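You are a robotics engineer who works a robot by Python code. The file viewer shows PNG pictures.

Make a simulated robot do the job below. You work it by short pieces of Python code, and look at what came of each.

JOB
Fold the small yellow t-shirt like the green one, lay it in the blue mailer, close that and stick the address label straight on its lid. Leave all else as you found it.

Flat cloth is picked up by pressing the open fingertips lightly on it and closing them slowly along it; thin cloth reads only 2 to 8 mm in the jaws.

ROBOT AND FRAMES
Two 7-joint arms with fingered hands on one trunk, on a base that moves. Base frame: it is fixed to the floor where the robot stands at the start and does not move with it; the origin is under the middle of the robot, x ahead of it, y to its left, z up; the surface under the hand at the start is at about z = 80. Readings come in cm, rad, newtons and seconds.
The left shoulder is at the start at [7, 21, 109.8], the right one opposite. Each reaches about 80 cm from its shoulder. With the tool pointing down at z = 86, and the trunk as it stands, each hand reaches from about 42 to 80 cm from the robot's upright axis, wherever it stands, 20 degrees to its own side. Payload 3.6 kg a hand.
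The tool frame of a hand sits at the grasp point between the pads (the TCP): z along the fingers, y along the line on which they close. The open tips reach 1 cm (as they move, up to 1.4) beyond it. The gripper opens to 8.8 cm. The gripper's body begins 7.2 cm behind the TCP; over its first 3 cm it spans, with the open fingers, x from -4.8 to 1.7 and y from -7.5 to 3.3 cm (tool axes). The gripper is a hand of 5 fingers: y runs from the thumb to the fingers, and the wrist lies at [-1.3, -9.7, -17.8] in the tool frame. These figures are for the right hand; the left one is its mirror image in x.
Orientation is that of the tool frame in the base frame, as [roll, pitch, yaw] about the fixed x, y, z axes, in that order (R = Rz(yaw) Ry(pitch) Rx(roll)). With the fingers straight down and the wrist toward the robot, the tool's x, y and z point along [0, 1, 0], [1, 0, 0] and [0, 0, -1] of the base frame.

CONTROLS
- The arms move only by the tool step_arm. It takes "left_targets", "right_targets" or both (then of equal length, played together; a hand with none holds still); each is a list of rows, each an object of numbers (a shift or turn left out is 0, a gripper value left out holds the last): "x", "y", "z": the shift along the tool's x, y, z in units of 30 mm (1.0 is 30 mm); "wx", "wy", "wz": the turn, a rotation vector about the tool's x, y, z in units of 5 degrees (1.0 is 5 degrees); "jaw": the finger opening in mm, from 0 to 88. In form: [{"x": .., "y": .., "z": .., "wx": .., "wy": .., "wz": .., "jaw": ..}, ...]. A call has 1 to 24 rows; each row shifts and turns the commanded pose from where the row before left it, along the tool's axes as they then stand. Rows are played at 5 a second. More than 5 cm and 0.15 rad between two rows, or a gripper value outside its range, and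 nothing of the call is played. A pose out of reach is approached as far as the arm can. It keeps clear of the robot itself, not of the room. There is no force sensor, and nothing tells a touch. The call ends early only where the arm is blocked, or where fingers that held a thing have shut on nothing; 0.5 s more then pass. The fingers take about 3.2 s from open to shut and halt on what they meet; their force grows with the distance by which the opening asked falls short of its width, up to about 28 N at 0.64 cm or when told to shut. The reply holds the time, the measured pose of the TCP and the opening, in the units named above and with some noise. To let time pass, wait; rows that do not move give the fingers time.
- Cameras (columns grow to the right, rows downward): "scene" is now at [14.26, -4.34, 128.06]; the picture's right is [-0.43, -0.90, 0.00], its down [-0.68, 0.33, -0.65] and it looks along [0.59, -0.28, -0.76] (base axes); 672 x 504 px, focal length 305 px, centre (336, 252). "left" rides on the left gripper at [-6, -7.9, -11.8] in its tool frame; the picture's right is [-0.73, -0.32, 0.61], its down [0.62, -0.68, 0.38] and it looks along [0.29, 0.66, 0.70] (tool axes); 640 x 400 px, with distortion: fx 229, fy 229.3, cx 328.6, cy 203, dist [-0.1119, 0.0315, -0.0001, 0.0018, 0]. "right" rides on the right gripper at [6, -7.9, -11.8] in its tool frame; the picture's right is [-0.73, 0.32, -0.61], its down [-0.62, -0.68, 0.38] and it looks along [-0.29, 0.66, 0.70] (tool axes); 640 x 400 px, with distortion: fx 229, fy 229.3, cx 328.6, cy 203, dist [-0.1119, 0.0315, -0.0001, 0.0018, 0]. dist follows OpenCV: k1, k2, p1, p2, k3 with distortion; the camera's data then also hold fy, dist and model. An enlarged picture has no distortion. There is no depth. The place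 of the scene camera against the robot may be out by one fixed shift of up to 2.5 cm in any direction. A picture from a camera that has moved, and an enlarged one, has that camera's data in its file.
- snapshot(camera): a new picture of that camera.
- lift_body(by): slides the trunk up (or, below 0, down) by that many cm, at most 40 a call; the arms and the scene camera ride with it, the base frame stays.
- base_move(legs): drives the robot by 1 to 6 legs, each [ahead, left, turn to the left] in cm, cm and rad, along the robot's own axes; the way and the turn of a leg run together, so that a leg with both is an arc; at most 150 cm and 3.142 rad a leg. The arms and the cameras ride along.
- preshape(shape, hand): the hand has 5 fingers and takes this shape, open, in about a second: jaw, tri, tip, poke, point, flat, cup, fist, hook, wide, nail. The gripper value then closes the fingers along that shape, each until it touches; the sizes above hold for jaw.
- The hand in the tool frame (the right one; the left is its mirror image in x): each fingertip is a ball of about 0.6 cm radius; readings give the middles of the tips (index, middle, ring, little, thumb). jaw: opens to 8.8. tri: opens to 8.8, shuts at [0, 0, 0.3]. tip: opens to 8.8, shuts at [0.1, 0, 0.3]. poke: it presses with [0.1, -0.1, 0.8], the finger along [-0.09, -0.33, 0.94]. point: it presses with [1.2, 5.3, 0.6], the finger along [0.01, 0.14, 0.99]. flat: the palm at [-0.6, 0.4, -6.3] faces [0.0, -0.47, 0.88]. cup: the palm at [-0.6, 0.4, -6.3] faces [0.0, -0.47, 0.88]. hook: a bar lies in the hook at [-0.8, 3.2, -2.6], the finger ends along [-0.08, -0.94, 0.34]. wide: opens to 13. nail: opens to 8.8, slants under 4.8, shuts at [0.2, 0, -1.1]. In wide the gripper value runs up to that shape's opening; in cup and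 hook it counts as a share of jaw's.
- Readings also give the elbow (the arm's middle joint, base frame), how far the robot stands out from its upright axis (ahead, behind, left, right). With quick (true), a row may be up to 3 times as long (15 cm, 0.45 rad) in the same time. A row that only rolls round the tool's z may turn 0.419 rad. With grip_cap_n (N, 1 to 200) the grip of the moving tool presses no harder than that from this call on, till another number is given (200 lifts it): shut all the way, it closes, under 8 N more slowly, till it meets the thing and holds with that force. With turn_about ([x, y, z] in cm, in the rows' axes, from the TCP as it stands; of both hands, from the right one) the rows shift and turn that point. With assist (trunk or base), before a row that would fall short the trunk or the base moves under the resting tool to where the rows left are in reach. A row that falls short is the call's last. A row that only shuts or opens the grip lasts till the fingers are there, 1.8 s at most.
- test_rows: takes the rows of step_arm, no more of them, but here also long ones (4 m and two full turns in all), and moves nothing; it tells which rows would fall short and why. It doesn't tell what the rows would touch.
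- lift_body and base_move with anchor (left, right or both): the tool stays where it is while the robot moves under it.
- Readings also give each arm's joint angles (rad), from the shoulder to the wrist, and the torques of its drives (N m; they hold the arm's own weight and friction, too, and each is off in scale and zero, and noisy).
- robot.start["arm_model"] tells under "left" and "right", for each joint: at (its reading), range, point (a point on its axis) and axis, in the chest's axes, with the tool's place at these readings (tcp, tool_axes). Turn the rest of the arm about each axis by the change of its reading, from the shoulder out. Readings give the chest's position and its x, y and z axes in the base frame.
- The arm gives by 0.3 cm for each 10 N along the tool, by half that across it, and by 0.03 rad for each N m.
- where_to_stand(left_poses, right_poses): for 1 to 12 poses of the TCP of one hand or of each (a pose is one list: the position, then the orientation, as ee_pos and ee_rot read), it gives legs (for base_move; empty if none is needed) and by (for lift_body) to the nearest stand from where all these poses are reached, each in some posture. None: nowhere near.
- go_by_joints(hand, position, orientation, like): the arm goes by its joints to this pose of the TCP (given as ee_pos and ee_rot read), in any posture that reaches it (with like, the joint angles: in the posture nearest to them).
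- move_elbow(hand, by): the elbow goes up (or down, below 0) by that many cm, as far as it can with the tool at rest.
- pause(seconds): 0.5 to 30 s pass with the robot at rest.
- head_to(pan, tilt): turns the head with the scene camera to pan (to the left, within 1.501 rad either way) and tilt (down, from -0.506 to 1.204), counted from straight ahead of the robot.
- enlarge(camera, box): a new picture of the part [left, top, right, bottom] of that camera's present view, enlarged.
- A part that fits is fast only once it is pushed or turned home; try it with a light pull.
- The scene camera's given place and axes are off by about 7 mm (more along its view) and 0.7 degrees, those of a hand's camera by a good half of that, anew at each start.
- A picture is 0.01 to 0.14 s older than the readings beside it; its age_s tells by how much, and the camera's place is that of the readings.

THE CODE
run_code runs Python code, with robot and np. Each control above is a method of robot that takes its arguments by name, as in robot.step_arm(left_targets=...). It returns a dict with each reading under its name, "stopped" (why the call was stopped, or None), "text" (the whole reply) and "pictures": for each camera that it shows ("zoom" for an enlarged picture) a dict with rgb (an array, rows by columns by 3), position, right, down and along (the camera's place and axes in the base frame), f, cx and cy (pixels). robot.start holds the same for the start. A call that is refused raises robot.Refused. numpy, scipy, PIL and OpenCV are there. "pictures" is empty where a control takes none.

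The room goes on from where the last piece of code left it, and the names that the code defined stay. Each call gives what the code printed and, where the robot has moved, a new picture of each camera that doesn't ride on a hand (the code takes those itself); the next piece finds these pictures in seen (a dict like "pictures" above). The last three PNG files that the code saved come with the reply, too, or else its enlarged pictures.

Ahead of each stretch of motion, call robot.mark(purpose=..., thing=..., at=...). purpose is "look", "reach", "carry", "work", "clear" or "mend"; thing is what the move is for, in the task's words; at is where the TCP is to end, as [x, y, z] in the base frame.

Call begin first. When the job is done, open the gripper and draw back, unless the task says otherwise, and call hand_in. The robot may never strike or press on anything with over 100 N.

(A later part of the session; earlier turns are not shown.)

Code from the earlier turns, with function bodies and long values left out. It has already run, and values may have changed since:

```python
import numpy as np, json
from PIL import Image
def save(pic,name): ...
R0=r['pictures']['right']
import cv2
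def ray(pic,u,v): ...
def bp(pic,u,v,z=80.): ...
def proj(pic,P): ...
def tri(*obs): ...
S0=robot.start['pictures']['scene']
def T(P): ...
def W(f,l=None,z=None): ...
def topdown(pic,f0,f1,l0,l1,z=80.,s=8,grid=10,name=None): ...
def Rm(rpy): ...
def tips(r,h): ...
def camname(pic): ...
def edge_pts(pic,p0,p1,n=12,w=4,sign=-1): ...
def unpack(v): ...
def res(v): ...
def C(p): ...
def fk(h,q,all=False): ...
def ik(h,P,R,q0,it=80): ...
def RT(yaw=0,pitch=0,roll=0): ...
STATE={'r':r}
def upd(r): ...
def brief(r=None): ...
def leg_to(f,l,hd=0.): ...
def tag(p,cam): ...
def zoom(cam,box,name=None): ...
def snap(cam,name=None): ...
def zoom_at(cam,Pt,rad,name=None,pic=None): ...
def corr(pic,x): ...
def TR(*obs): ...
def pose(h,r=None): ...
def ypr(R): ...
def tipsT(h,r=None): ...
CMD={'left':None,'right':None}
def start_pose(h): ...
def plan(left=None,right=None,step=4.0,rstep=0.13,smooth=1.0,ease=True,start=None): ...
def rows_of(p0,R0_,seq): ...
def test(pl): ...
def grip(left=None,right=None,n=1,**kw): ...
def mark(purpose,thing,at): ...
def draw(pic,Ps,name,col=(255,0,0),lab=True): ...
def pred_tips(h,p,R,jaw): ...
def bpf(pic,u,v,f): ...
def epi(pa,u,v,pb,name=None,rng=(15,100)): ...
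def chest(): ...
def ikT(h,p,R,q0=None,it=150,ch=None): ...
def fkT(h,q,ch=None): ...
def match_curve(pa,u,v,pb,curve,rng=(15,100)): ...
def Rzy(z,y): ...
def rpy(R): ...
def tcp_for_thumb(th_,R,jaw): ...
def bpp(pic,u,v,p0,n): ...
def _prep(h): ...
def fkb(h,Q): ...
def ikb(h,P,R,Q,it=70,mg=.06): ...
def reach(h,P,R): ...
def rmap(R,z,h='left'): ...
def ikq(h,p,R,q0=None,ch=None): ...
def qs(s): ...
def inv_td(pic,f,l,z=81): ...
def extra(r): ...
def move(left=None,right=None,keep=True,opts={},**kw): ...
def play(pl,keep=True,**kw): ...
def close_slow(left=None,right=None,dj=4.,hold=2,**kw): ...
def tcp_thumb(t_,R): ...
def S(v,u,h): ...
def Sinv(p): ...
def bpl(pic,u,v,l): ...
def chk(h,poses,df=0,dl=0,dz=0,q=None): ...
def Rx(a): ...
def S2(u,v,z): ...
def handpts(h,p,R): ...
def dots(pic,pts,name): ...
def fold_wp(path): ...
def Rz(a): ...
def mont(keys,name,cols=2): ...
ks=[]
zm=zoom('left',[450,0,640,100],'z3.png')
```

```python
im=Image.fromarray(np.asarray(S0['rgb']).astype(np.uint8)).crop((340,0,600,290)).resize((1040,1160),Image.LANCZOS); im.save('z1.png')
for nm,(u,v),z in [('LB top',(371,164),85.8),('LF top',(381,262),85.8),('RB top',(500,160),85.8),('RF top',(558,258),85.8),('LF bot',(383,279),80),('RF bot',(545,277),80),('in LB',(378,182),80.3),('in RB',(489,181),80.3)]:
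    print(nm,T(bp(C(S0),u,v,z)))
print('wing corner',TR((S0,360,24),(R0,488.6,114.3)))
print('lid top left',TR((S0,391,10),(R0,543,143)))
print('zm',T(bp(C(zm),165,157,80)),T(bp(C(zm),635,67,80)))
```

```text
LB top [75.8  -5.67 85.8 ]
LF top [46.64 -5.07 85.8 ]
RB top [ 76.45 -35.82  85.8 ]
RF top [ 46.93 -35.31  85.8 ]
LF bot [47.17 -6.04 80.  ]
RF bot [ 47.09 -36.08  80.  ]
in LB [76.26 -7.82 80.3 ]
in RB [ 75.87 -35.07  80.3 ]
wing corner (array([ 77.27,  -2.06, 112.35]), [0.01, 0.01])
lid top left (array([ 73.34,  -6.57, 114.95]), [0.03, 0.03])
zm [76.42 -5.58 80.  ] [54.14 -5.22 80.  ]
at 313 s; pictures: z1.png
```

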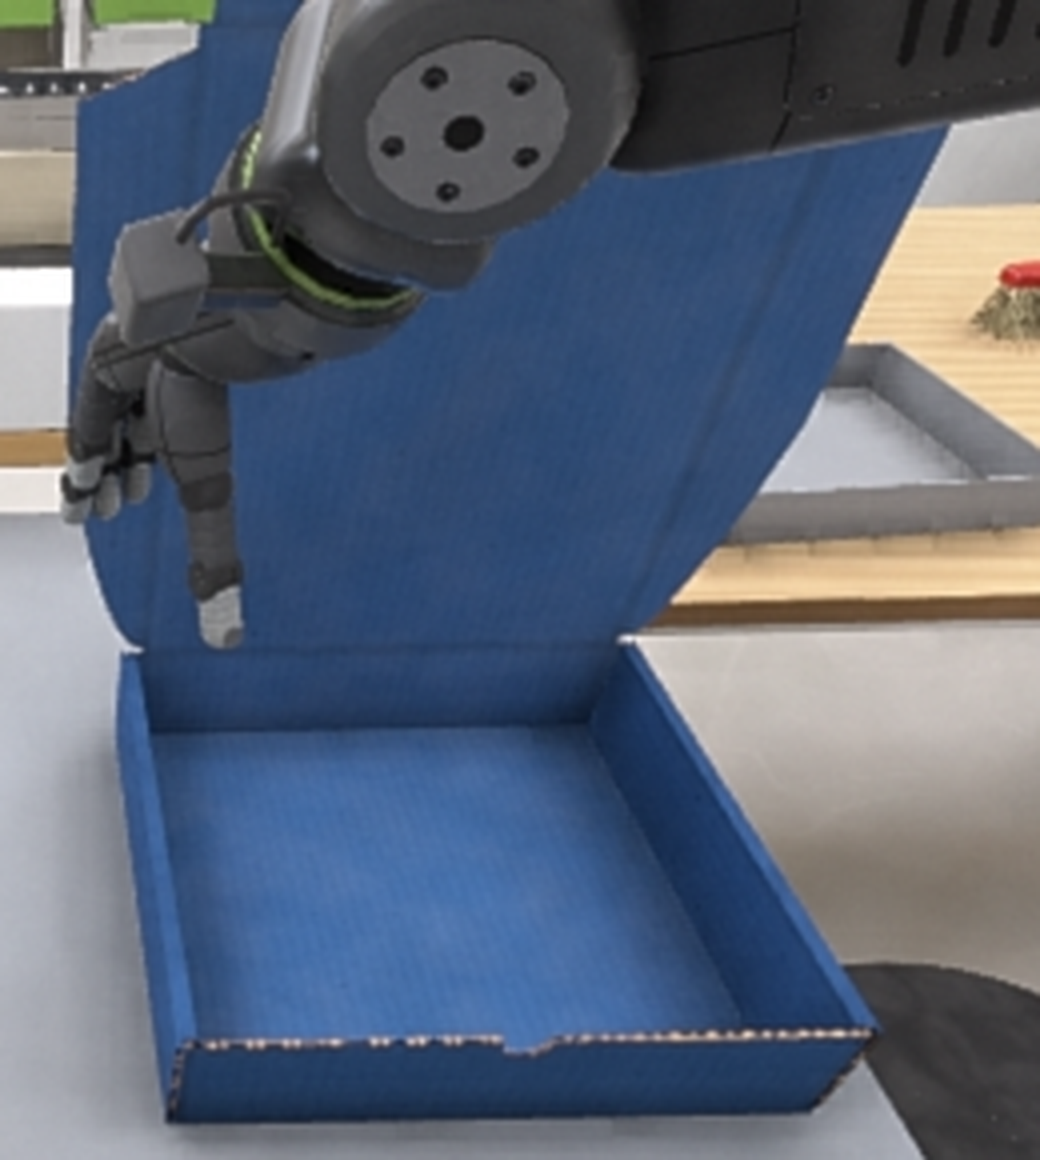

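```python
pL=np.array([75.0,53.5,81.3]); pR=np.array([60.2,53.7,81.3])
for yl in (-60,-75,-90):
    for yr in (50,65,80):
        for rl in (0,):
            A=handpts('left',pL,RT(yl,-8,rl));B=handpts('right',pR,RT(yr,8,0)); print(yl,yr,np.linalg.norm(A[:,None]-B[None],axis=2).min().round(1),end=' | ')
    print()
c0,Rc0=chest()
RLg=RT(-85,-8,0); RRg=RT(60,8,0)
chk('left',[(pL,RLg),(pL+[0,8,14],RT(-85,0,0)),(pL+[-8,8,29],RT(-85,10,10))])
chk('right',[(pR,RRg),(pR+[0,8,14],RT(60,0,0)),(pR+[-8,8,29],RT(60,10,0))])
```

```text
-60 50 4.1 | -60 65 3.4 | -60 80 2.7 | 
-75 50 5.9 | -75 65 5.1 | -75 80 4.3 | 
-90 50 8.0 | -90 65 6.8 | -90 80 5.9 | 
left [75.  53.5 81.3] e 0.0 q [ 1.38  0.4  -1.54  1.13  1.81 -1.1  -0.86] el [ 52.26  77.91 104.05]
left [75.  61.5 95.3] e 0.0 q [ 1.54  0.65 -1.4   1.23  2.   -1.31 -0.93] el [ 49.68  84.68 109.24]
left [ 67.   61.5 110.3] e 0.0 q [ 1.72  0.91 -1.24  1.68  2.09 -1.25 -0.69] el [ 44.02  91.14 113.49]
right [60.2 53.7 81.3] e 0.0 q [ 1.5   0.47 -1.89  1.98  0.76 -0.64  0.87] el [ 51.79  15.02 106.64]
right [60.2 61.7 95.3] e 0.0 q [ 1.86  0.17 -1.76  1.77  1.43 -0.83  0.69] el [ 52.93  24.04 117.92]
right [ 52.2  61.7 110.3] e 0.0 q [ 2.13  0.28 -1.53  2.    1.54 -0.92  0.9 ] el [ 48.91  20.94 125.92]
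at 313 s; pictures: none, as the robot has not moved
```

```python
RLg=RT(-85,-8,0); RRg=RT(55,8,0)
pL=np.array([75.0,53.5,81.3]); pR=np.array([60.4,53.5,81.3])
pl=plan(left=[(pL+[0,0,6.5],RLg,40)],right=[(pR+[0,0,6],RRg,40)],step=3)
t=test(pl); print(t['text'][:100])
if 'every row is in reach' in t['text']:
    mark('reach','yellow t-shirt',tuple(pR))
    play(pl); brief()
    zl=zoom('left',[300,170,520,400]); zr=zoom('right',[220,150,440,380])
    dots(zl,pred_tips('left',pL,RLg,40),'z1.png'); dots(zr,pred_tips('right',pR,RRg,40),'z2.png')
    pl_=snap('left','l.png')
```

```text
every row is in reach
left fingertips at the last pose, as now bent (base frame): [[89.4, 14.6, 87.2], [90.7, 14.1, 87.2], [92.0, 13.6, 87.5], [93.0, 12.9, 88.4], [91.4, 18.8, 87.9]]
right fingertips at the last pose, as now bent (base frame): [[79.2, 24.2, 87.3], [79.9, 23.0, 87.2], [80.6, 21.7, 87.6], [81.3, 20.6, 88.7], [75.4, 21.5, 86.7]]
every row is in reach
left fingertips at the last pose, as now bent (base frame): [[89.4, 14.6, 87.2
 left err=[ 0.07 -0.1   0.1 ] ang=0.2
 right err=[ 0.04 -0.09  0.02] ang=0.3
t=315.2 stopped=None
 left: T=[75.07 53.4  87.9 ] grip=3.94 q=[ 1.48  0.43 -1.49  1.2   1.83 -1.2  -0.79] elbow=[ 52.3   78.64 107.2 ]
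 right: T=[60.44 53.41 87.32] grip=3.89 q=[ 1.58  0.5  -1.78  2.07  0.86 -0.8   0.93] elbow=[ 51.56  14.2  109.4 ]
 base f,l=[16.65 47.64] head-TH=-0.001 chest z=109.81 headpt=[0.0, 0.85]
at 315 s; pictures: scene, z1.png, z2.png, l.png
```

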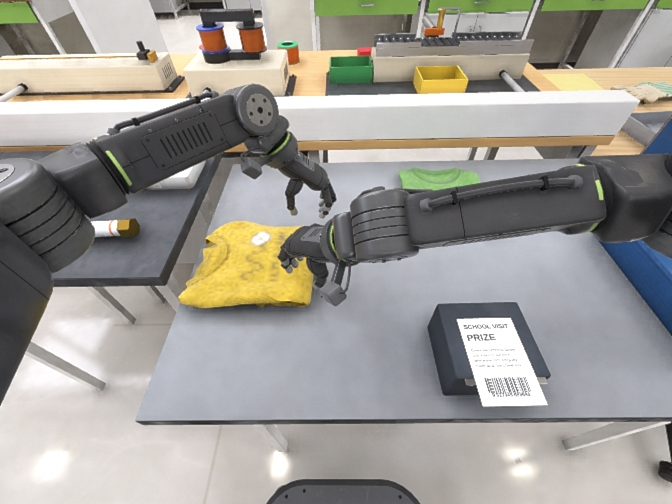

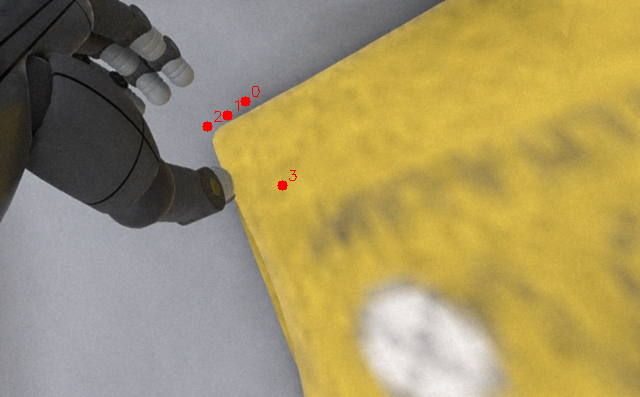

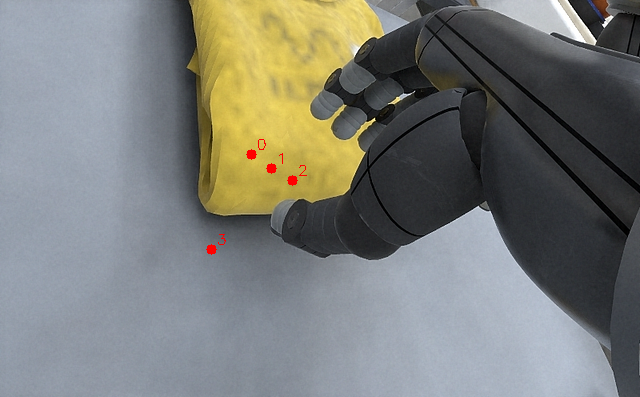

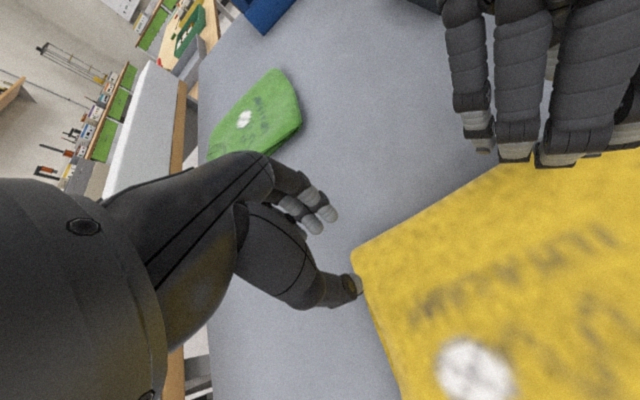

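```python
pR=np.array([60.9,53.5,81.25]); pL=np.array([74.9,53.6,81.3])
move(left=[(pL+[0,0,2],RLg,40),(pL,RLg,40)],right=[(pR+[0,0,2],RRg,40),(pR,RRg,40)],step=[2.5,1.1]); print(tipsT('left'),tipsT('right'))
close_slow(left=0,right=0); brief()
zl=zoom('left',[280,150,480,350],'z1.png'); zr=zoom('right',[200,140,400,340],'z2.png'); zs=zoom('scene',[170,190,370,340],'z3.png')
```

```text
left err=[ 0.05 -0.05  0.06] ang=0.2
 right err=[ 0.02 -0.1   0.2 ] ang=0.3
[[74.72 50.96 80.66]
 [76.06 51.1  80.7 ]
 [77.5  51.17 81.07]
 [78.7  50.94 81.95]
 [74.65 56.28 81.55]] [[61.98 55.86 81.48]
 [63.24 55.04 81.45]
 [64.38 54.26 81.83]
 [65.41 53.46 82.88]
 [59.42 51.36 80.81]]
closed None [('left', 0.4, [[-0.44, 1.12, 0.48], [0.79, 0.76, 0.29], [2.24, 0.4, 0.1], [3.6, 0.51, -0.99], [-0.1, -0.23, 0.07]]), ('right', 0.88, [[0.62, 1.36, 0.36], [-0.95, 1.18, 0.33], [-2.38, 0.83, 0.13], [-3.56, 0.83, -1.03], [0.07, -0.31, -0.08]])]
t=322.0 stopped=None
 left: T=[74.92 53.59 81.39] grip=0.4 q=[ 1.38  0.42 -1.54  1.15  1.81 -1.1  -0.85] elbow=[ 52.06  78.2  104.2 ]
 right: T=[60.97 53.48 81.56] grip=0.88 q=[ 1.46  0.48 -1.84  1.99  0.7  -0.74  0.95] elbow=[ 51.53  14.74 105.6 ]
 base f,l=[16.65 47.64] head-TH=-0.001 chest z=109.61 headpt=[0.0, 0.85]
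at 323 s; pictures: scene, z1.png, z2.png, z3.png
```

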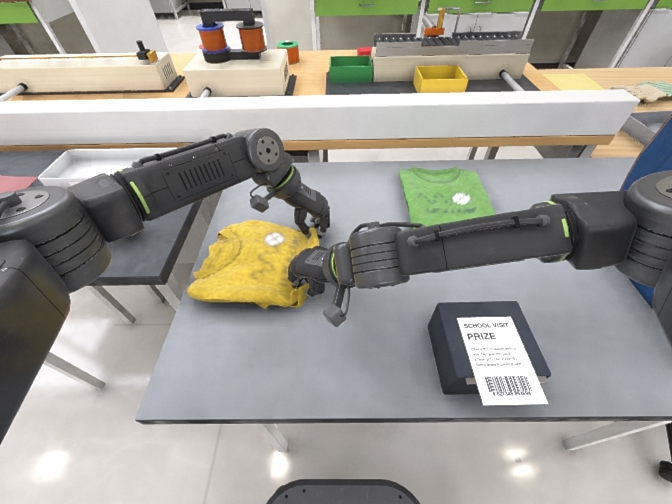

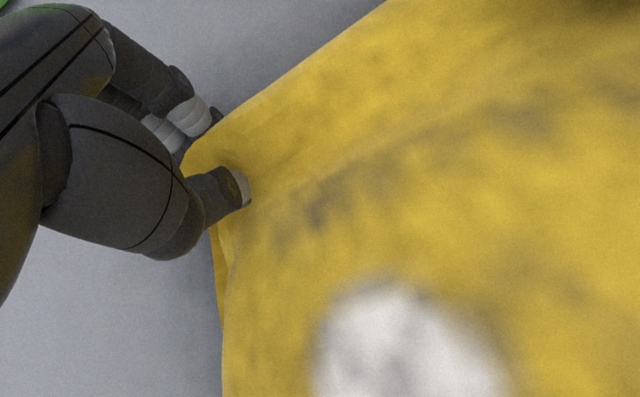

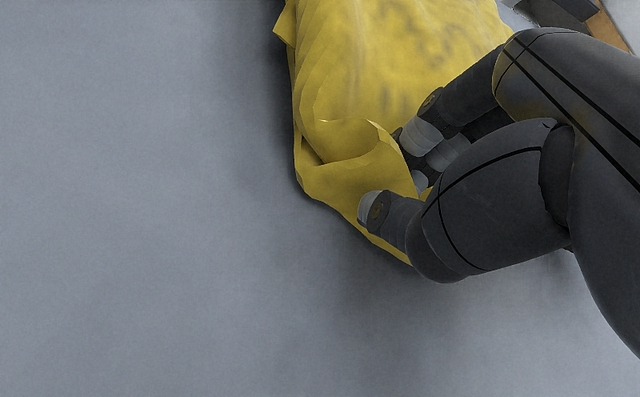

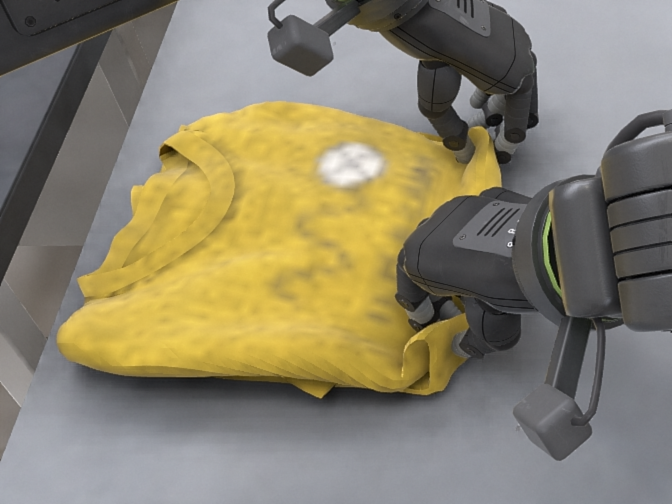

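```python
mark('look','blue mailer',tuple(pR))
r=upd(robot.head_to(pan=-0.75,tilt=0.45))
M1=snap('scene','s.png'); 
q=C(M1); print(proj(q,W(76,-6,115)),proj(q,W(76,-36,86)))
uv=proj(q,W(74,-18,104))[0]
M1z=zoom('scene',[uv[0]-147,uv[1]-110,uv[0]+147,uv[1]+110],'z1.png')
```

```text
[[349.18 187.91]] [[417.22 262.68]]
at 324 s; pictures: scene, s.png, z1.png
```

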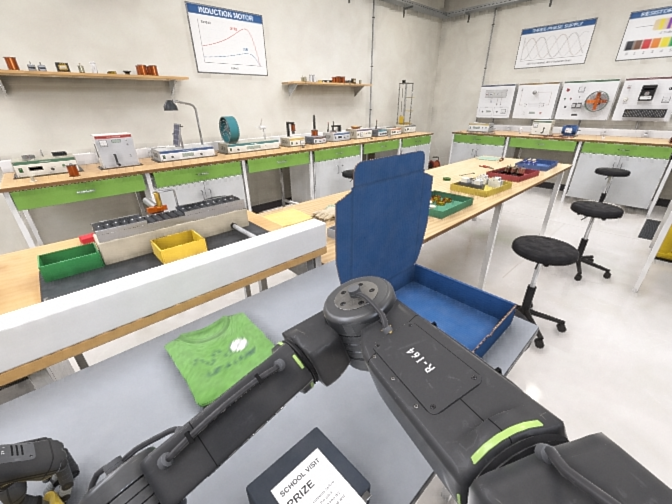

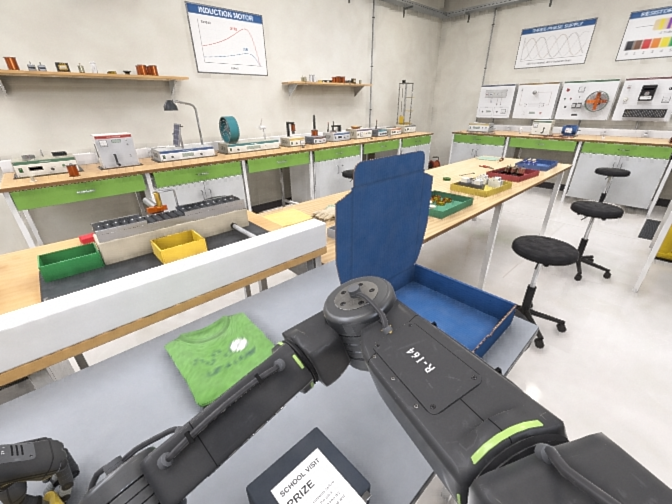

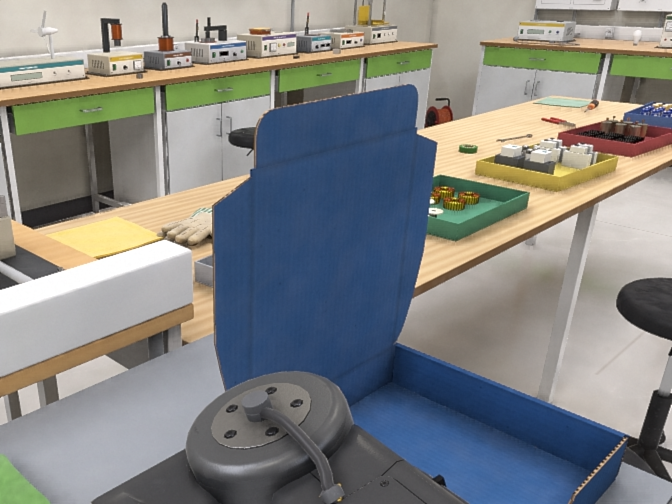

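```python
print('L wing corner',TR((S0,359.5,24),(M1z,213,205),(R0,488.6,114.3)))
print('L wing root top',TR((S0,389.5,12),(M1z,251,176)))
print('RB top',TR((S0,497,160),(M1z,394,343)))
print('RF top',TR((S0,558,257.5),(M1z,626,436)))
for nm,(u,v),l in [('lid TL',(251,170),-6.5),('flap TL',(268,108),-8),('lid TR',(418,130),-35),('flap TR',(412,85),-33.5),('R wing',(437,142),-39.5)]:
    print(nm,bpl(M1z,u,v,l))
M2z=zoom('scene',[325,140,445,230],'z1.png')
```

```text
L wing corner (array([ 76.06,  -1.98, 112.51]), [0.14, 0.05, 0.1])
L wing root top (array([ 75.93,  -6.72, 114.22]), [0.05, 0.05])
RB top (array([ 76.42, -35.1 ,  85.8 ]), [0.03, 0.03])
RF top (array([ 46.88, -35.19,  85.92]), [0.05, 0.05])
lid TL [ 75.72  -6.5  114.91]
flap TL [ 75.14  -8.   120.37]
lid TR [ 76.37 -35.   114.38]
flap TR [ 76.87 -33.5  119.58]
R wing [ 76.32 -39.5  112.29]
at 324 s; pictures: z1.png
```

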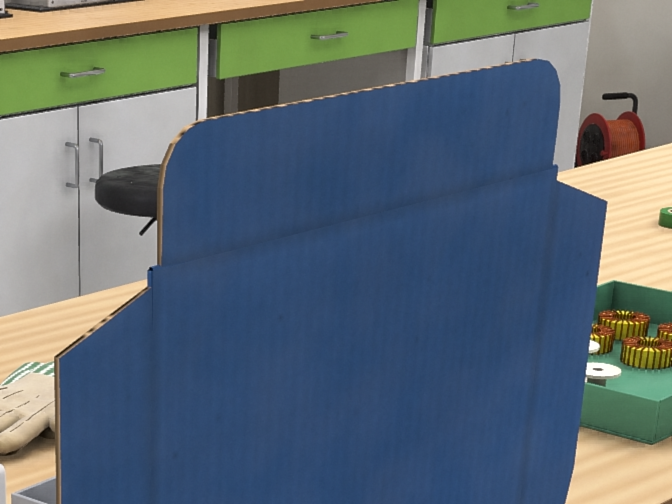

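```python
print([T(bp(C(M1),u,v,3)) for u,v in [(562,328),(540,342),(520,312)]])
mark('carry','yellow t-shirt',(53.6,-30.5,84))
r=upd(robot.head_to(pan=0.0,tilt=0.8))
Lw=[((74.9,54,85),RLg,0),((73.5,57,94),RT(-85,-4,0),0),((69.8,58.5,104),RT(-85,0,3),0)]
Rw=[((60.7,53.9,85),RRg,0),((59.1,56.9,94),RT(55,5,0),0),((55.3,58.4,104),RT(55,2,0),0)]
pl=plan(left=Lw,right=Rw,step=[1.5,2.2,2.2])
t=test(pl); print(t['text'][:100])
if 'every row is in reach' in t['text']:
    play(pl); brief(); print(STATE['r']['left_fingertips'],STATE['r']['right_fingertips'])
    pl_=snap('left','l.png'); pr_=snap('right','r.png')
```

```text
[array([  47.55, -165.04,    3.  ]), array([  52.7 , -141.46,    3.  ]), array([  71.32, -163.41,    3.  ])]
every row is in reach
left fingertips at the last pose, as now bent (base frame): [[87.2, 22.4, 103.5], [88.5, 22.2, 103.7], [90.1, 22.1, 104.0], [91.1, 21.6, 105.1], [88.0, 23.4, 103.8]]
right fingertips at the last pose, as now bent (base frame): [[75.9, 30.4, 103.3], [76.3, 29.2, 103.4], [76.7, 27.8, 103.6], [77.3, 26.6, 104.7], [74.7, 29.4, 103.7]]
every row is in reach
left fingertips at the last pose, as now bent (base frame): [[87.2, 22.4, 103.
 left err=[ 0.02 -0.    0.01] ang=0.2
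 right err=[ 0.06 -0.11  0.04] ang=0.1
t=329.7 stopped=None
 left: T=[ 69.82  58.5  104.01] grip=0.25 q=[ 1.79  0.73 -1.5   1.52  2.09 -1.26 -0.7 ] elbow=[ 47.48  86.77 115.2 ]
 right: T=[ 55.36  58.29 104.04] grip=0.76 q=[ 1.95  0.31 -1.53  2.    1.46 -1.07  0.87] elbow=[ 51.16  19.76 120.9 ]
 base f,l=[16.65 47.64] head-TH=-0.001 chest z=109.57 headpt=[0.0, 0.801]
[[-0.44, 1.12, 0.48], [0.79, 0.76, 0.29], [2.33, 0.2, 0.09], [3.51, 0.35, -0.97], [-0.2, -0.12, 0.09]] [[0.37, 1.3, 0.37], [-0.9, 1.15, 0.28], [-2.35, 0.79, 0.15], [-3.63, 0.61, -0.99], [0.07, -0.29, 0.08]]
at 330 s; pictures: scene, l.png, r.png
```

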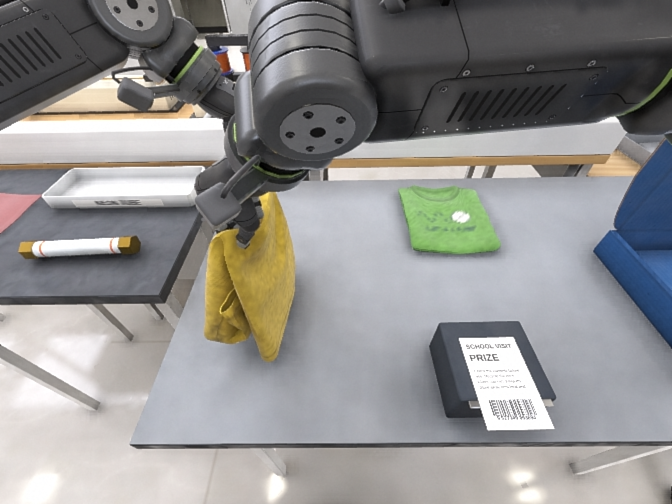

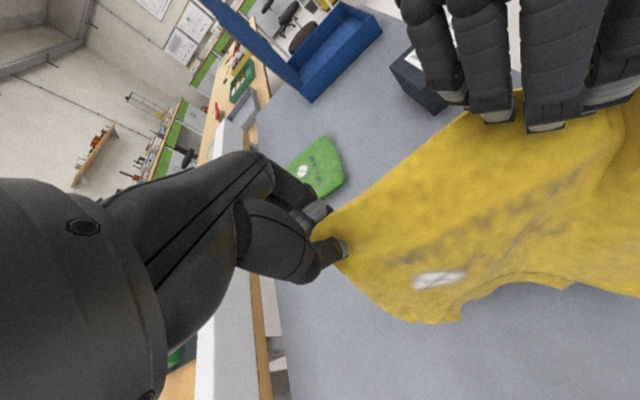

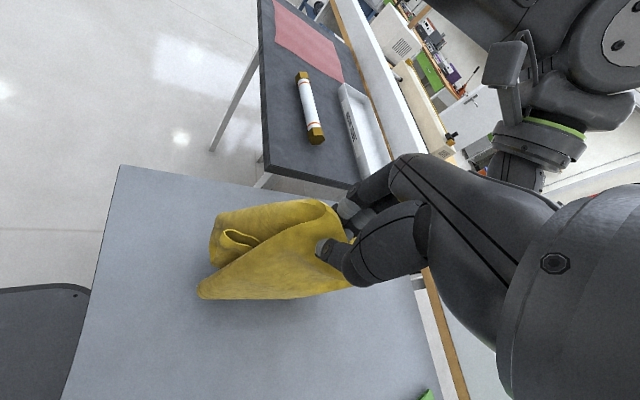

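```python
zs=zoom('scene',[140,185,380,365],'z1.png'); zr=zoom('right',[180,180,380,320],'z2.png'); zl=zoom('left',[330,130,640,340],'z3.png')
```

```text
at 330 s; pictures: z1.png, z2.png, z3.png
```

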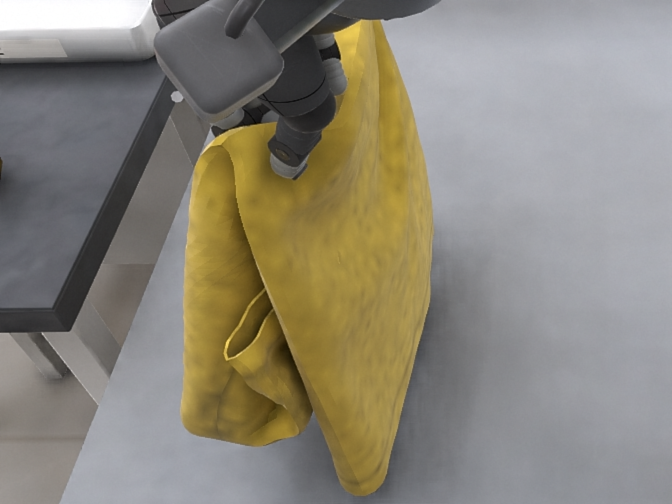

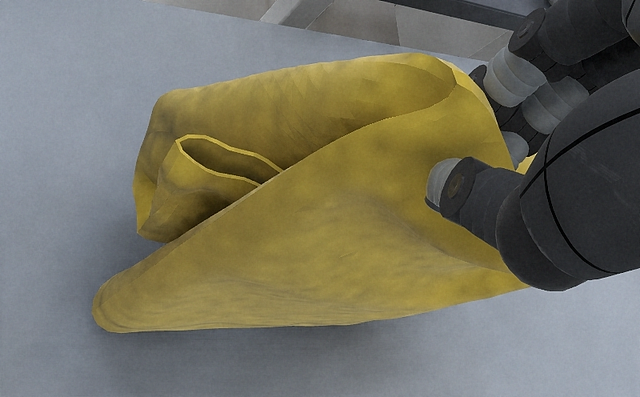

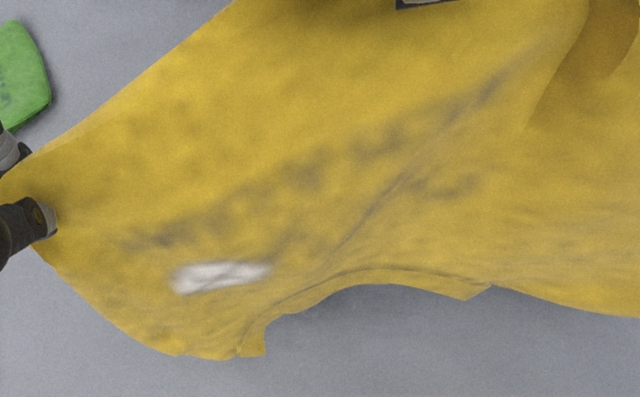

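```python
print('hem near',TR((zs,360,494),(zr,93,310)))
print('top near',TR((zs,183,425),(zr,158,100)))
print('top near2',TR((zs,262,446),(zr,134,185)))
print('cuff',TR((zs,226,358),(zr,176,140)))
print('logo',[bpl(zl,220,277,l) for l in (59,60,61)])
print('collar far',[T(bp(C(zl),265,353,z)) for z in (82,84)],'near',[T(bp(C(zl),467,300,z)) for z in (82,84)])
print('hem far',[T(bp(C(zs),430,300,z)) for z in (83,86)])
```

```text
hem near (array([51.43, 58.48, 82.31]), [0.07, 0.07])
top near (array([52.3 , 66.37, 88.4 ]), [0.11, 0.11])
top near2 (array([51.85, 62.81, 86.99]), [0.03, 0.03])
cuff (array([50.72, 61.42, 96.97]), [0.03, 0.03])
logo [array([68.99, 59.  , 85.28]), array([68.05, 60.  , 89.93]), array([67.11, 61.  , 94.58])]
collar far [array([69.67, 63.57, 82.  ]), array([69.26, 63.68, 84.  ])] near [array([58.89, 64.62, 82.  ]), array([59.13, 64.67, 84.  ])]
hem far [array([63.81, 55.89, 83.  ]), array([61.62, 55.31, 86.  ])]
at 330 s; pictures: none, as the robot has not moved
```

```python
r=upd(robot.lift_body(by=9)); CMD.update(left=None,right=None); brief()
zs=zoom('scene',[140,185,380,365],'z1.png'); zr=zoom('right',[180,180,380,320],'z2.png')
print(leg_to(15.5,-23))
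```

```text
t=332.2 stopped=None
 left: T=[ 69.89  58.53 112.96] grip=0.23 q=[ 1.78  0.73 -1.5   1.53  2.08 -1.26 -0.7 ] elbow=[ 47.48  86.77 124.2 ]
 right: T=[ 55.39  58.33 112.97] grip=0.76 q=[ 1.96  0.31 -1.54  2.01  1.46 -1.06  0.88] elbow=[ 51.11  19.85 130.1 ]
 base f,l=[16.65 47.64] head-TH=-0.001 chest z=118.7 headpt=[0.0, 0.801]
[-1.1090079575185152, -70.64186141826379, 0.0013000000000000234]
at 333 s; pictures: scene, z1.png, z2.png
```

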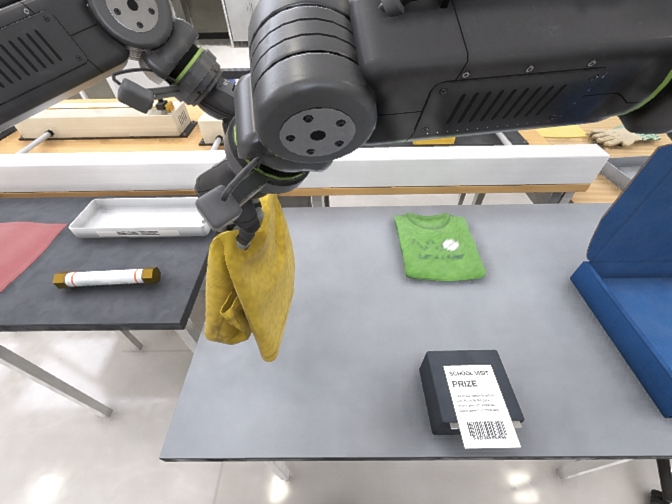

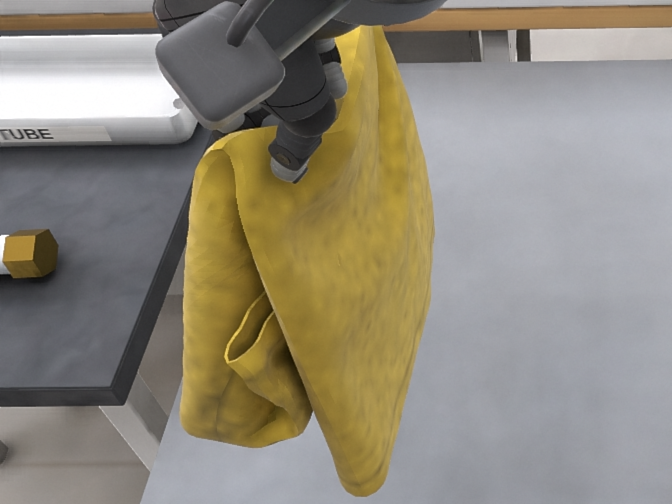

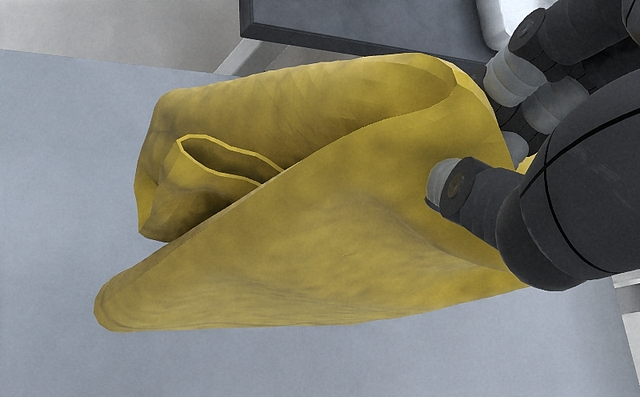

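```python
r=upd(robot.base_move(legs=[leg_to(15.2,-23.5)])); CMD.update(left=None,right=None); brief()
print(STATE['r']['left_fingertips'],STATE['r']['right_fingertips'])
ps=snap('scene','s.png'); pl_=snap('left','l.png'); pr_=snap('right','r.png')
```

```text
t=336.8 stopped=None
 left: T=[ 68.54 -12.28 113.01] grip=0.23 q=[ 1.78  0.73 -1.49  1.52  2.08 -1.26 -0.7 ] elbow=[ 46.    15.67 124.2 ]
 right: T=[ 54.03 -12.52 113.01] grip=0.76 q=[ 1.96  0.3  -1.54  2.01  1.46 -1.06  0.88] elbow=[ 50.13 -51.12 130.2 ]
 base f,l=[ 15.03 -23.57] head-TH=0.006 chest z=118.7 headpt=[0.0, 0.801]
[[-0.44, 1.12, 0.48], [0.79, 0.76, 0.29], [2.33, 0.2, 0.09], [3.51, 0.35, -0.97], [-0.2, -0.12, 0.09]] [[0.37, 1.3, 0.37], [-0.9, 1.15, 0.28], [-2.35, 0.79, 0.15], [-3.63, 0.61, -0.99], [0.07, -0.29, 0.08]]
at 338 s; pictures: scene, s.png, l.png, r.png
```

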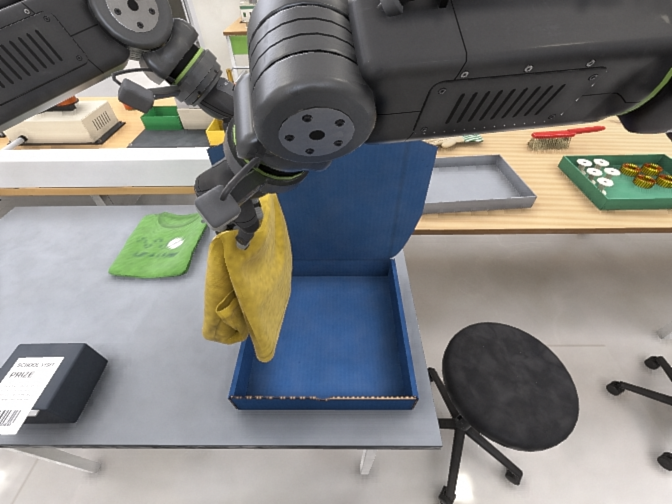

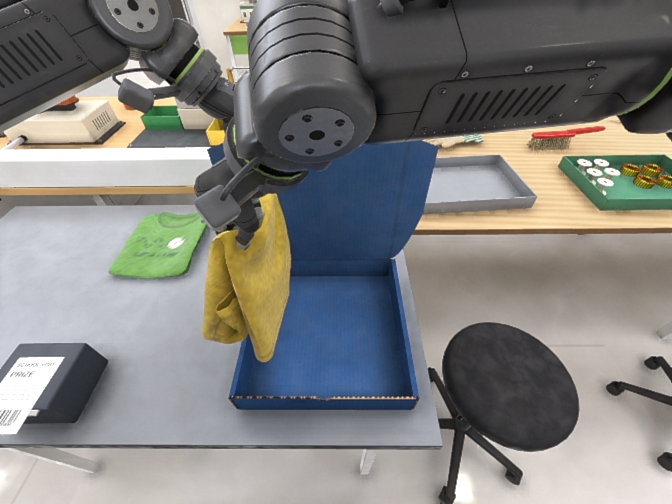

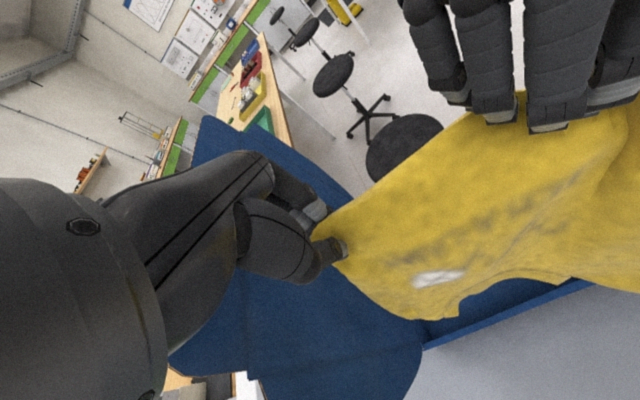

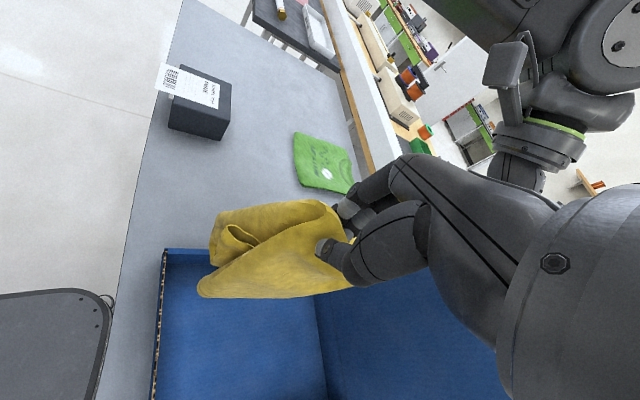

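```python
zm=zoom('scene',[200,245,440,425],'z1.png'); zr=zoom('right',[140,180,380,340],'z2.png')
```

```text
at 339 s; pictures: z1.png, z2.png
```

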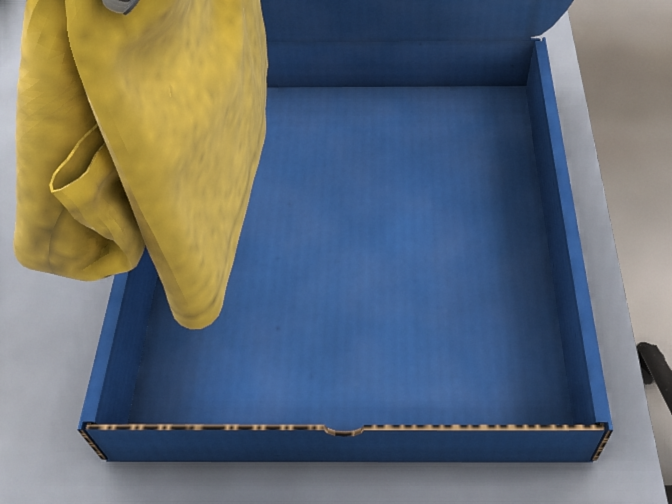

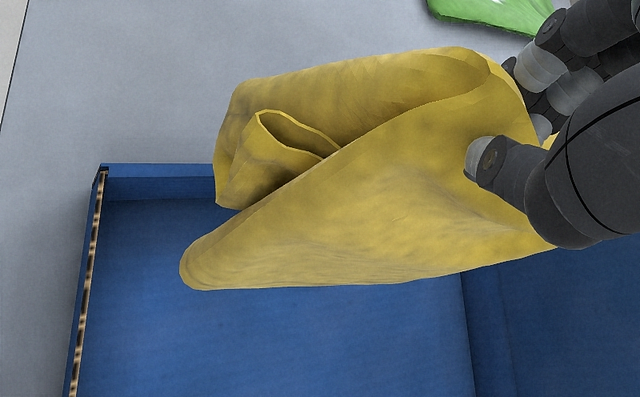

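```python
print('LF outer top',TR((zm,79,427),(zr,100,164)))
print('front wall L top',TR((zm,86,426),(zr,104,171)))
for nm,(u,v),z in [('LF in',(96,420),85.85),('L out mid',(112,280),85.85),('L in mid',(127,280),85.85),('RF in',(598,420),85.85),('RF out',(613,425),85.85),('RB in',(536,42),85.85),('RB out',(546,40),85.85),('front L',(90,427),85.85),('front R',(600,427),85.85),('notch',(343,433),85),('floor RB',(526,86),80.3),('floor B',(275,87),80.3),('bot L',(105,461),80),('bot R',(595,461),80)]:
    print(nm,T(bp(C(zm),u,v,z)))
print('hem near',TR((zm,195,328),(zr,180,268)))
print('top near',TR((zm,15,255),(zr,238,85)))
print('top near2',TR((zm,90,280),(zr,213,165)))
print('cuff',TR((zm,51,188),(zr,255,115)))
```

```text
LF outer top (array([46.38, -5.95, 86.74]), [0.01, 0.01])
front wall L top (array([46.64, -6.17, 86.15]), [0.04, 0.04])
LF in [47.05 -6.51 85.85]
L out mid [55.55 -5.46 85.85]
L in mid [55.55 -6.42 85.85]
RF in [ 47.21 -34.88  85.85]
RF out [ 46.95 -35.68  85.85]
RB in [ 75.84 -34.65  85.85]
RB out [ 76.05 -35.47  85.85]
front L [46.67 -6.26 85.85]
front R [ 46.84 -34.93  85.85]
notch [ 46.71 -20.52  85.  ]
floor RB [ 75.87 -34.45  80.3 ]
floor B [ 75.82 -13.29  80.3 ]
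bot L [46.6  -5.65 80.  ]
bot R [ 46.79 -35.6   80.  ]
hem near (array([ 50.18, -12.59,  91.03]), [0.03, 0.03])
top near (array([50.96, -4.64, 97.67]), [0.06, 0.06])
top near2 (array([50.2 , -8.43, 96.64]), [0.17, 0.17])
cuff (array([ 49.42,  -9.38, 106.21]), [0.01, 0.01])
at 339 s; pictures: none, as the robot has not moved
```

```python
PP=[(-11.3,105,0),(-12,102,2),(-17,98.3,6),(-22.5,93.3,8),(-27.7,88.3,8),(-31.0,84.6,6)]
Lw=[((68.7,l+0.2,z),Rx(a)@RT(-85,0,0),0) for l,z,a in PP]
Rw=[((54.2,l,z),Rx(a*0.6)@RT(55,0,0),0) for l,z,a in PP]
pl=plan(left=Lw,right=Rw,step=[2.5,1.5,2,2,2,1.5])
t=test(pl); print(t['text'][:300])
c0,Rc0=chest(); chk('left',[(np.array(p),R) for p,R,j in Lw]); chk('right',[(np.array(p),R) for p,R,j in Rw])
```

```text
every row is in reach
left fingertips at the last pose, as now bent (base frame): [[48.2, -58.0, 84.0], [49.5, -58.2, 84.2], [51.2, -58.1, 84.5], [52.2, -58.8, 85.6], [48.9, -56.9, 84.5]]
right fingertips at the last pose, as now bent (base frame): [[36.8, -50.2, 84.3], [37.3, -51.4, 84.3], [37.6, -52.8, 84.4], [38.1, -54.0, 85.5], [35.6, -51.2, 84.6]]
every row is in reach
left fingertips at the last pose, as now bent (base frame): [[48.2, -58.0, 84.0], [49.5, -58.2, 84.2], [51.2, -58.1, 84.5], [52.2, -58.8, 85.6], [48.9, -56.9, 84.5]]
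right fingertips at the last pose, as now bent (base frame): [[36.8, -50.2, 84.3], [37.3, -51.4, 84.3], [37.6, -
left [ 68.7 -11.1 105. ] e 0.0 q [ 1.64  0.76 -1.54  1.52  2.06 -1.17 -0.8 ] el [ 46.08  16.57 120.34]
left [ 68.7 -11.8 102. ] e 0.0 q [ 1.61  0.74 -1.58  1.53  2.01 -1.13 -0.78] el [ 46.57  16.   119.47]
left [ 68.7 -16.8  98.3] e 0.0 q [ 1.59  0.59 -1.65  1.51  1.91 -1.06 -0.67] el [ 49.02  12.25 118.86]
left [ 68.7 -22.3  93.3] e 0.0 q [ 1.53  0.42 -1.71  1.42  1.82 -0.97 -0.59] el [ 51.09   7.48 116.95]
left [ 68.7 -27.5  88.3] e 0.0 q [ 1.44  0.25 -1.75  1.27  1.77 -0.89 -0.58] el [ 52.08   2.47 114.17]
left [ 68.7 -30.8  84.6] e 0.0 q [ 1.35  0.15 -1.74  1.14  1.77 -0.83 -0.63] el [ 51.93  -0.71 111.5 ]
right [ 54.2 -11.3 105. ] e 0.0 q [ 1.84  0.24 -1.68  2.01  1.26 -0.99  0.98] el [ 51.78 -48.89 126.62]
right [ 54.2 -12.  102. ] e 0.0 q [ 1.78  0.27 -1.74  2.04  1.15 -0.95  1.03] el [ 52.09 -49.74 124.71]
right [ 54.2 -17.   98.3] e 0.0 q [ 1.71  0.45 -1.82  2.18  0.98 -0.87  1.05] el [ 51.05 -55.26 121.97]
right [ 54.2 -22.5  93.3] e 0.0 q [ 1.6   0.64 -1.92  2.25  0.8  -0.77  1.  ] el [ 48.64 -60.64 118.65]
right [ 54.2 -27.7  88.3] e 0.0 q [ 1.51  0.8  -2.01  2.24  0.67 -0.65  0.92] el [ 45.59 -64.67 116.17]
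right [ 54.2 -31.   84.6] e 0.0 q [ 1.45  0.87 -2.07  2.2   0.59 -0.57  0.87] el [ 43.86 -66.32 114.81]
at 339 s; pictures: scene
```

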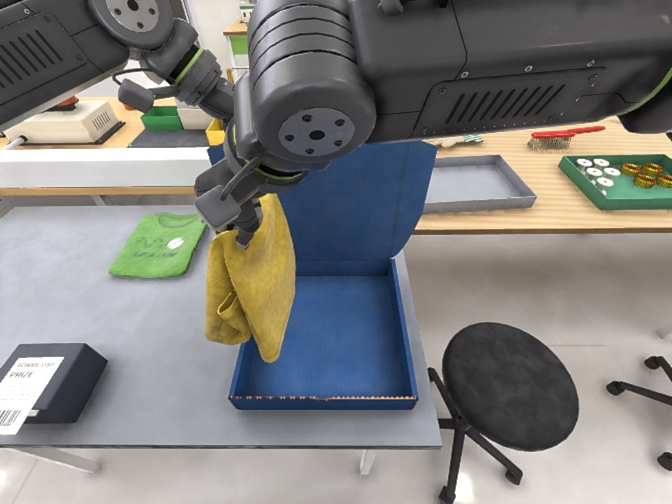

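```python
move(left=Lw[:3],right=Rw[:3],step=[2.5,1.5,1.8]); brief()
zm=zoom('scene',[200,245,440,425],'z1.png'); zr=zoom('right',[100,110,420,330],'z2.png'); pl_=snap('left','l.png')
```

```text
left err=[ 0.   -0.01  0.04] ang=0.2
 right err=[ 0.08 -0.15  0.02] ang=0.3
t=341.9 stopped=None
 left: T=[ 68.7  -16.81  98.34] grip=0.23 q=[ 1.58  0.6  -1.62  1.53  1.89 -1.06 -0.66] elbow=[ 48.79  12.34 118.6 ]
 right: T=[ 54.28 -17.15  98.32] grip=0.76 q=[ 1.7   0.45 -1.8   2.19  0.98 -0.89  1.04] elbow=[ 50.97 -55.48 121.7 ]
 base f,l=[ 15.03 -23.57] head-TH=0.006 chest z=118.57 headpt=[0.0, 0.801]
at 342 s; pictures: scene, z1.png, z2.png, l.png
```

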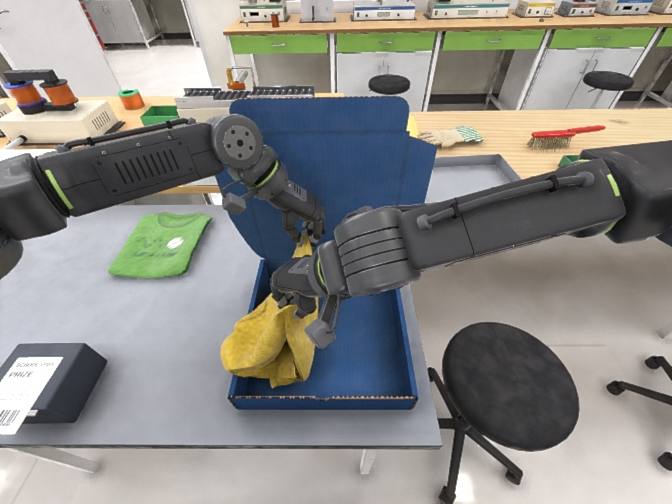

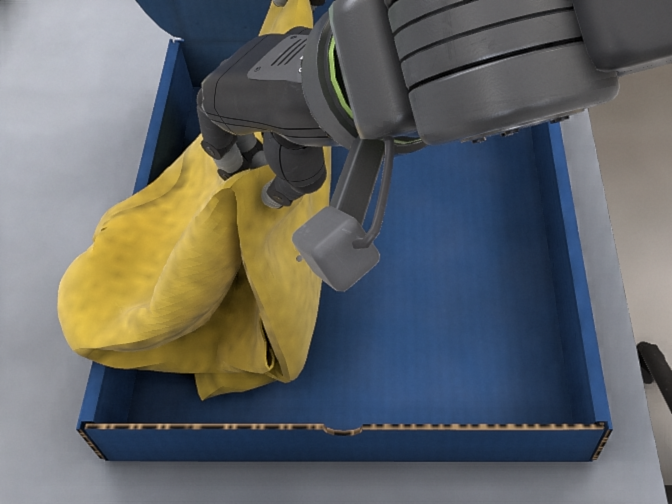

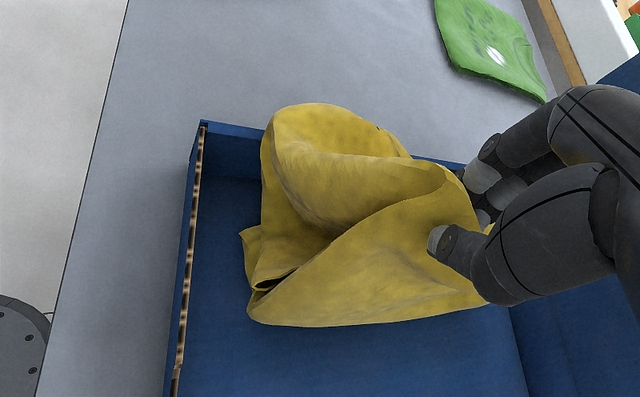

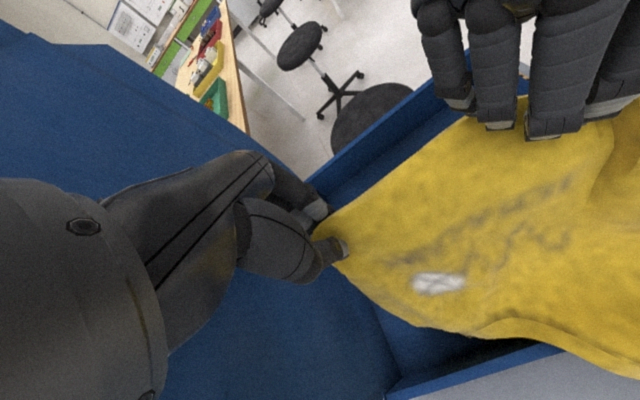

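```python
move(left=Lw[3:],right=Rw[3:],step=[1.8,1.8,1.4]); brief()
zm=zoom('scene',[200,245,440,425],'z1.png'); pr_=snap('right','r.png'); pl_=snap('left','l.png')
```

```text
left err=[ 0.07 -0.03 -0.02] ang=0.3
 right err=[ 0.06 -0.07 -0.07] ang=0.3
t=345.6 stopped=None
 left: T=[ 68.77 -30.83  84.58] grip=0.23 q=[ 1.35  0.16 -1.74  1.15  1.75 -0.83 -0.62] elbow=[ 51.79  -0.61 111.6 ]
 right: T=[ 54.26 -31.07  84.53] grip=0.76 q=[ 1.41  0.88 -2.03  2.2   0.59 -0.59  0.86] elbow=[ 43.45 -66.76 114.1 ]
 base f,l=[ 15.03 -23.57] head-TH=0.006 chest z=118.77 headpt=[0.0, 0.801]
at 346 s; pictures: scene, z1.png, r.png, l.png
```

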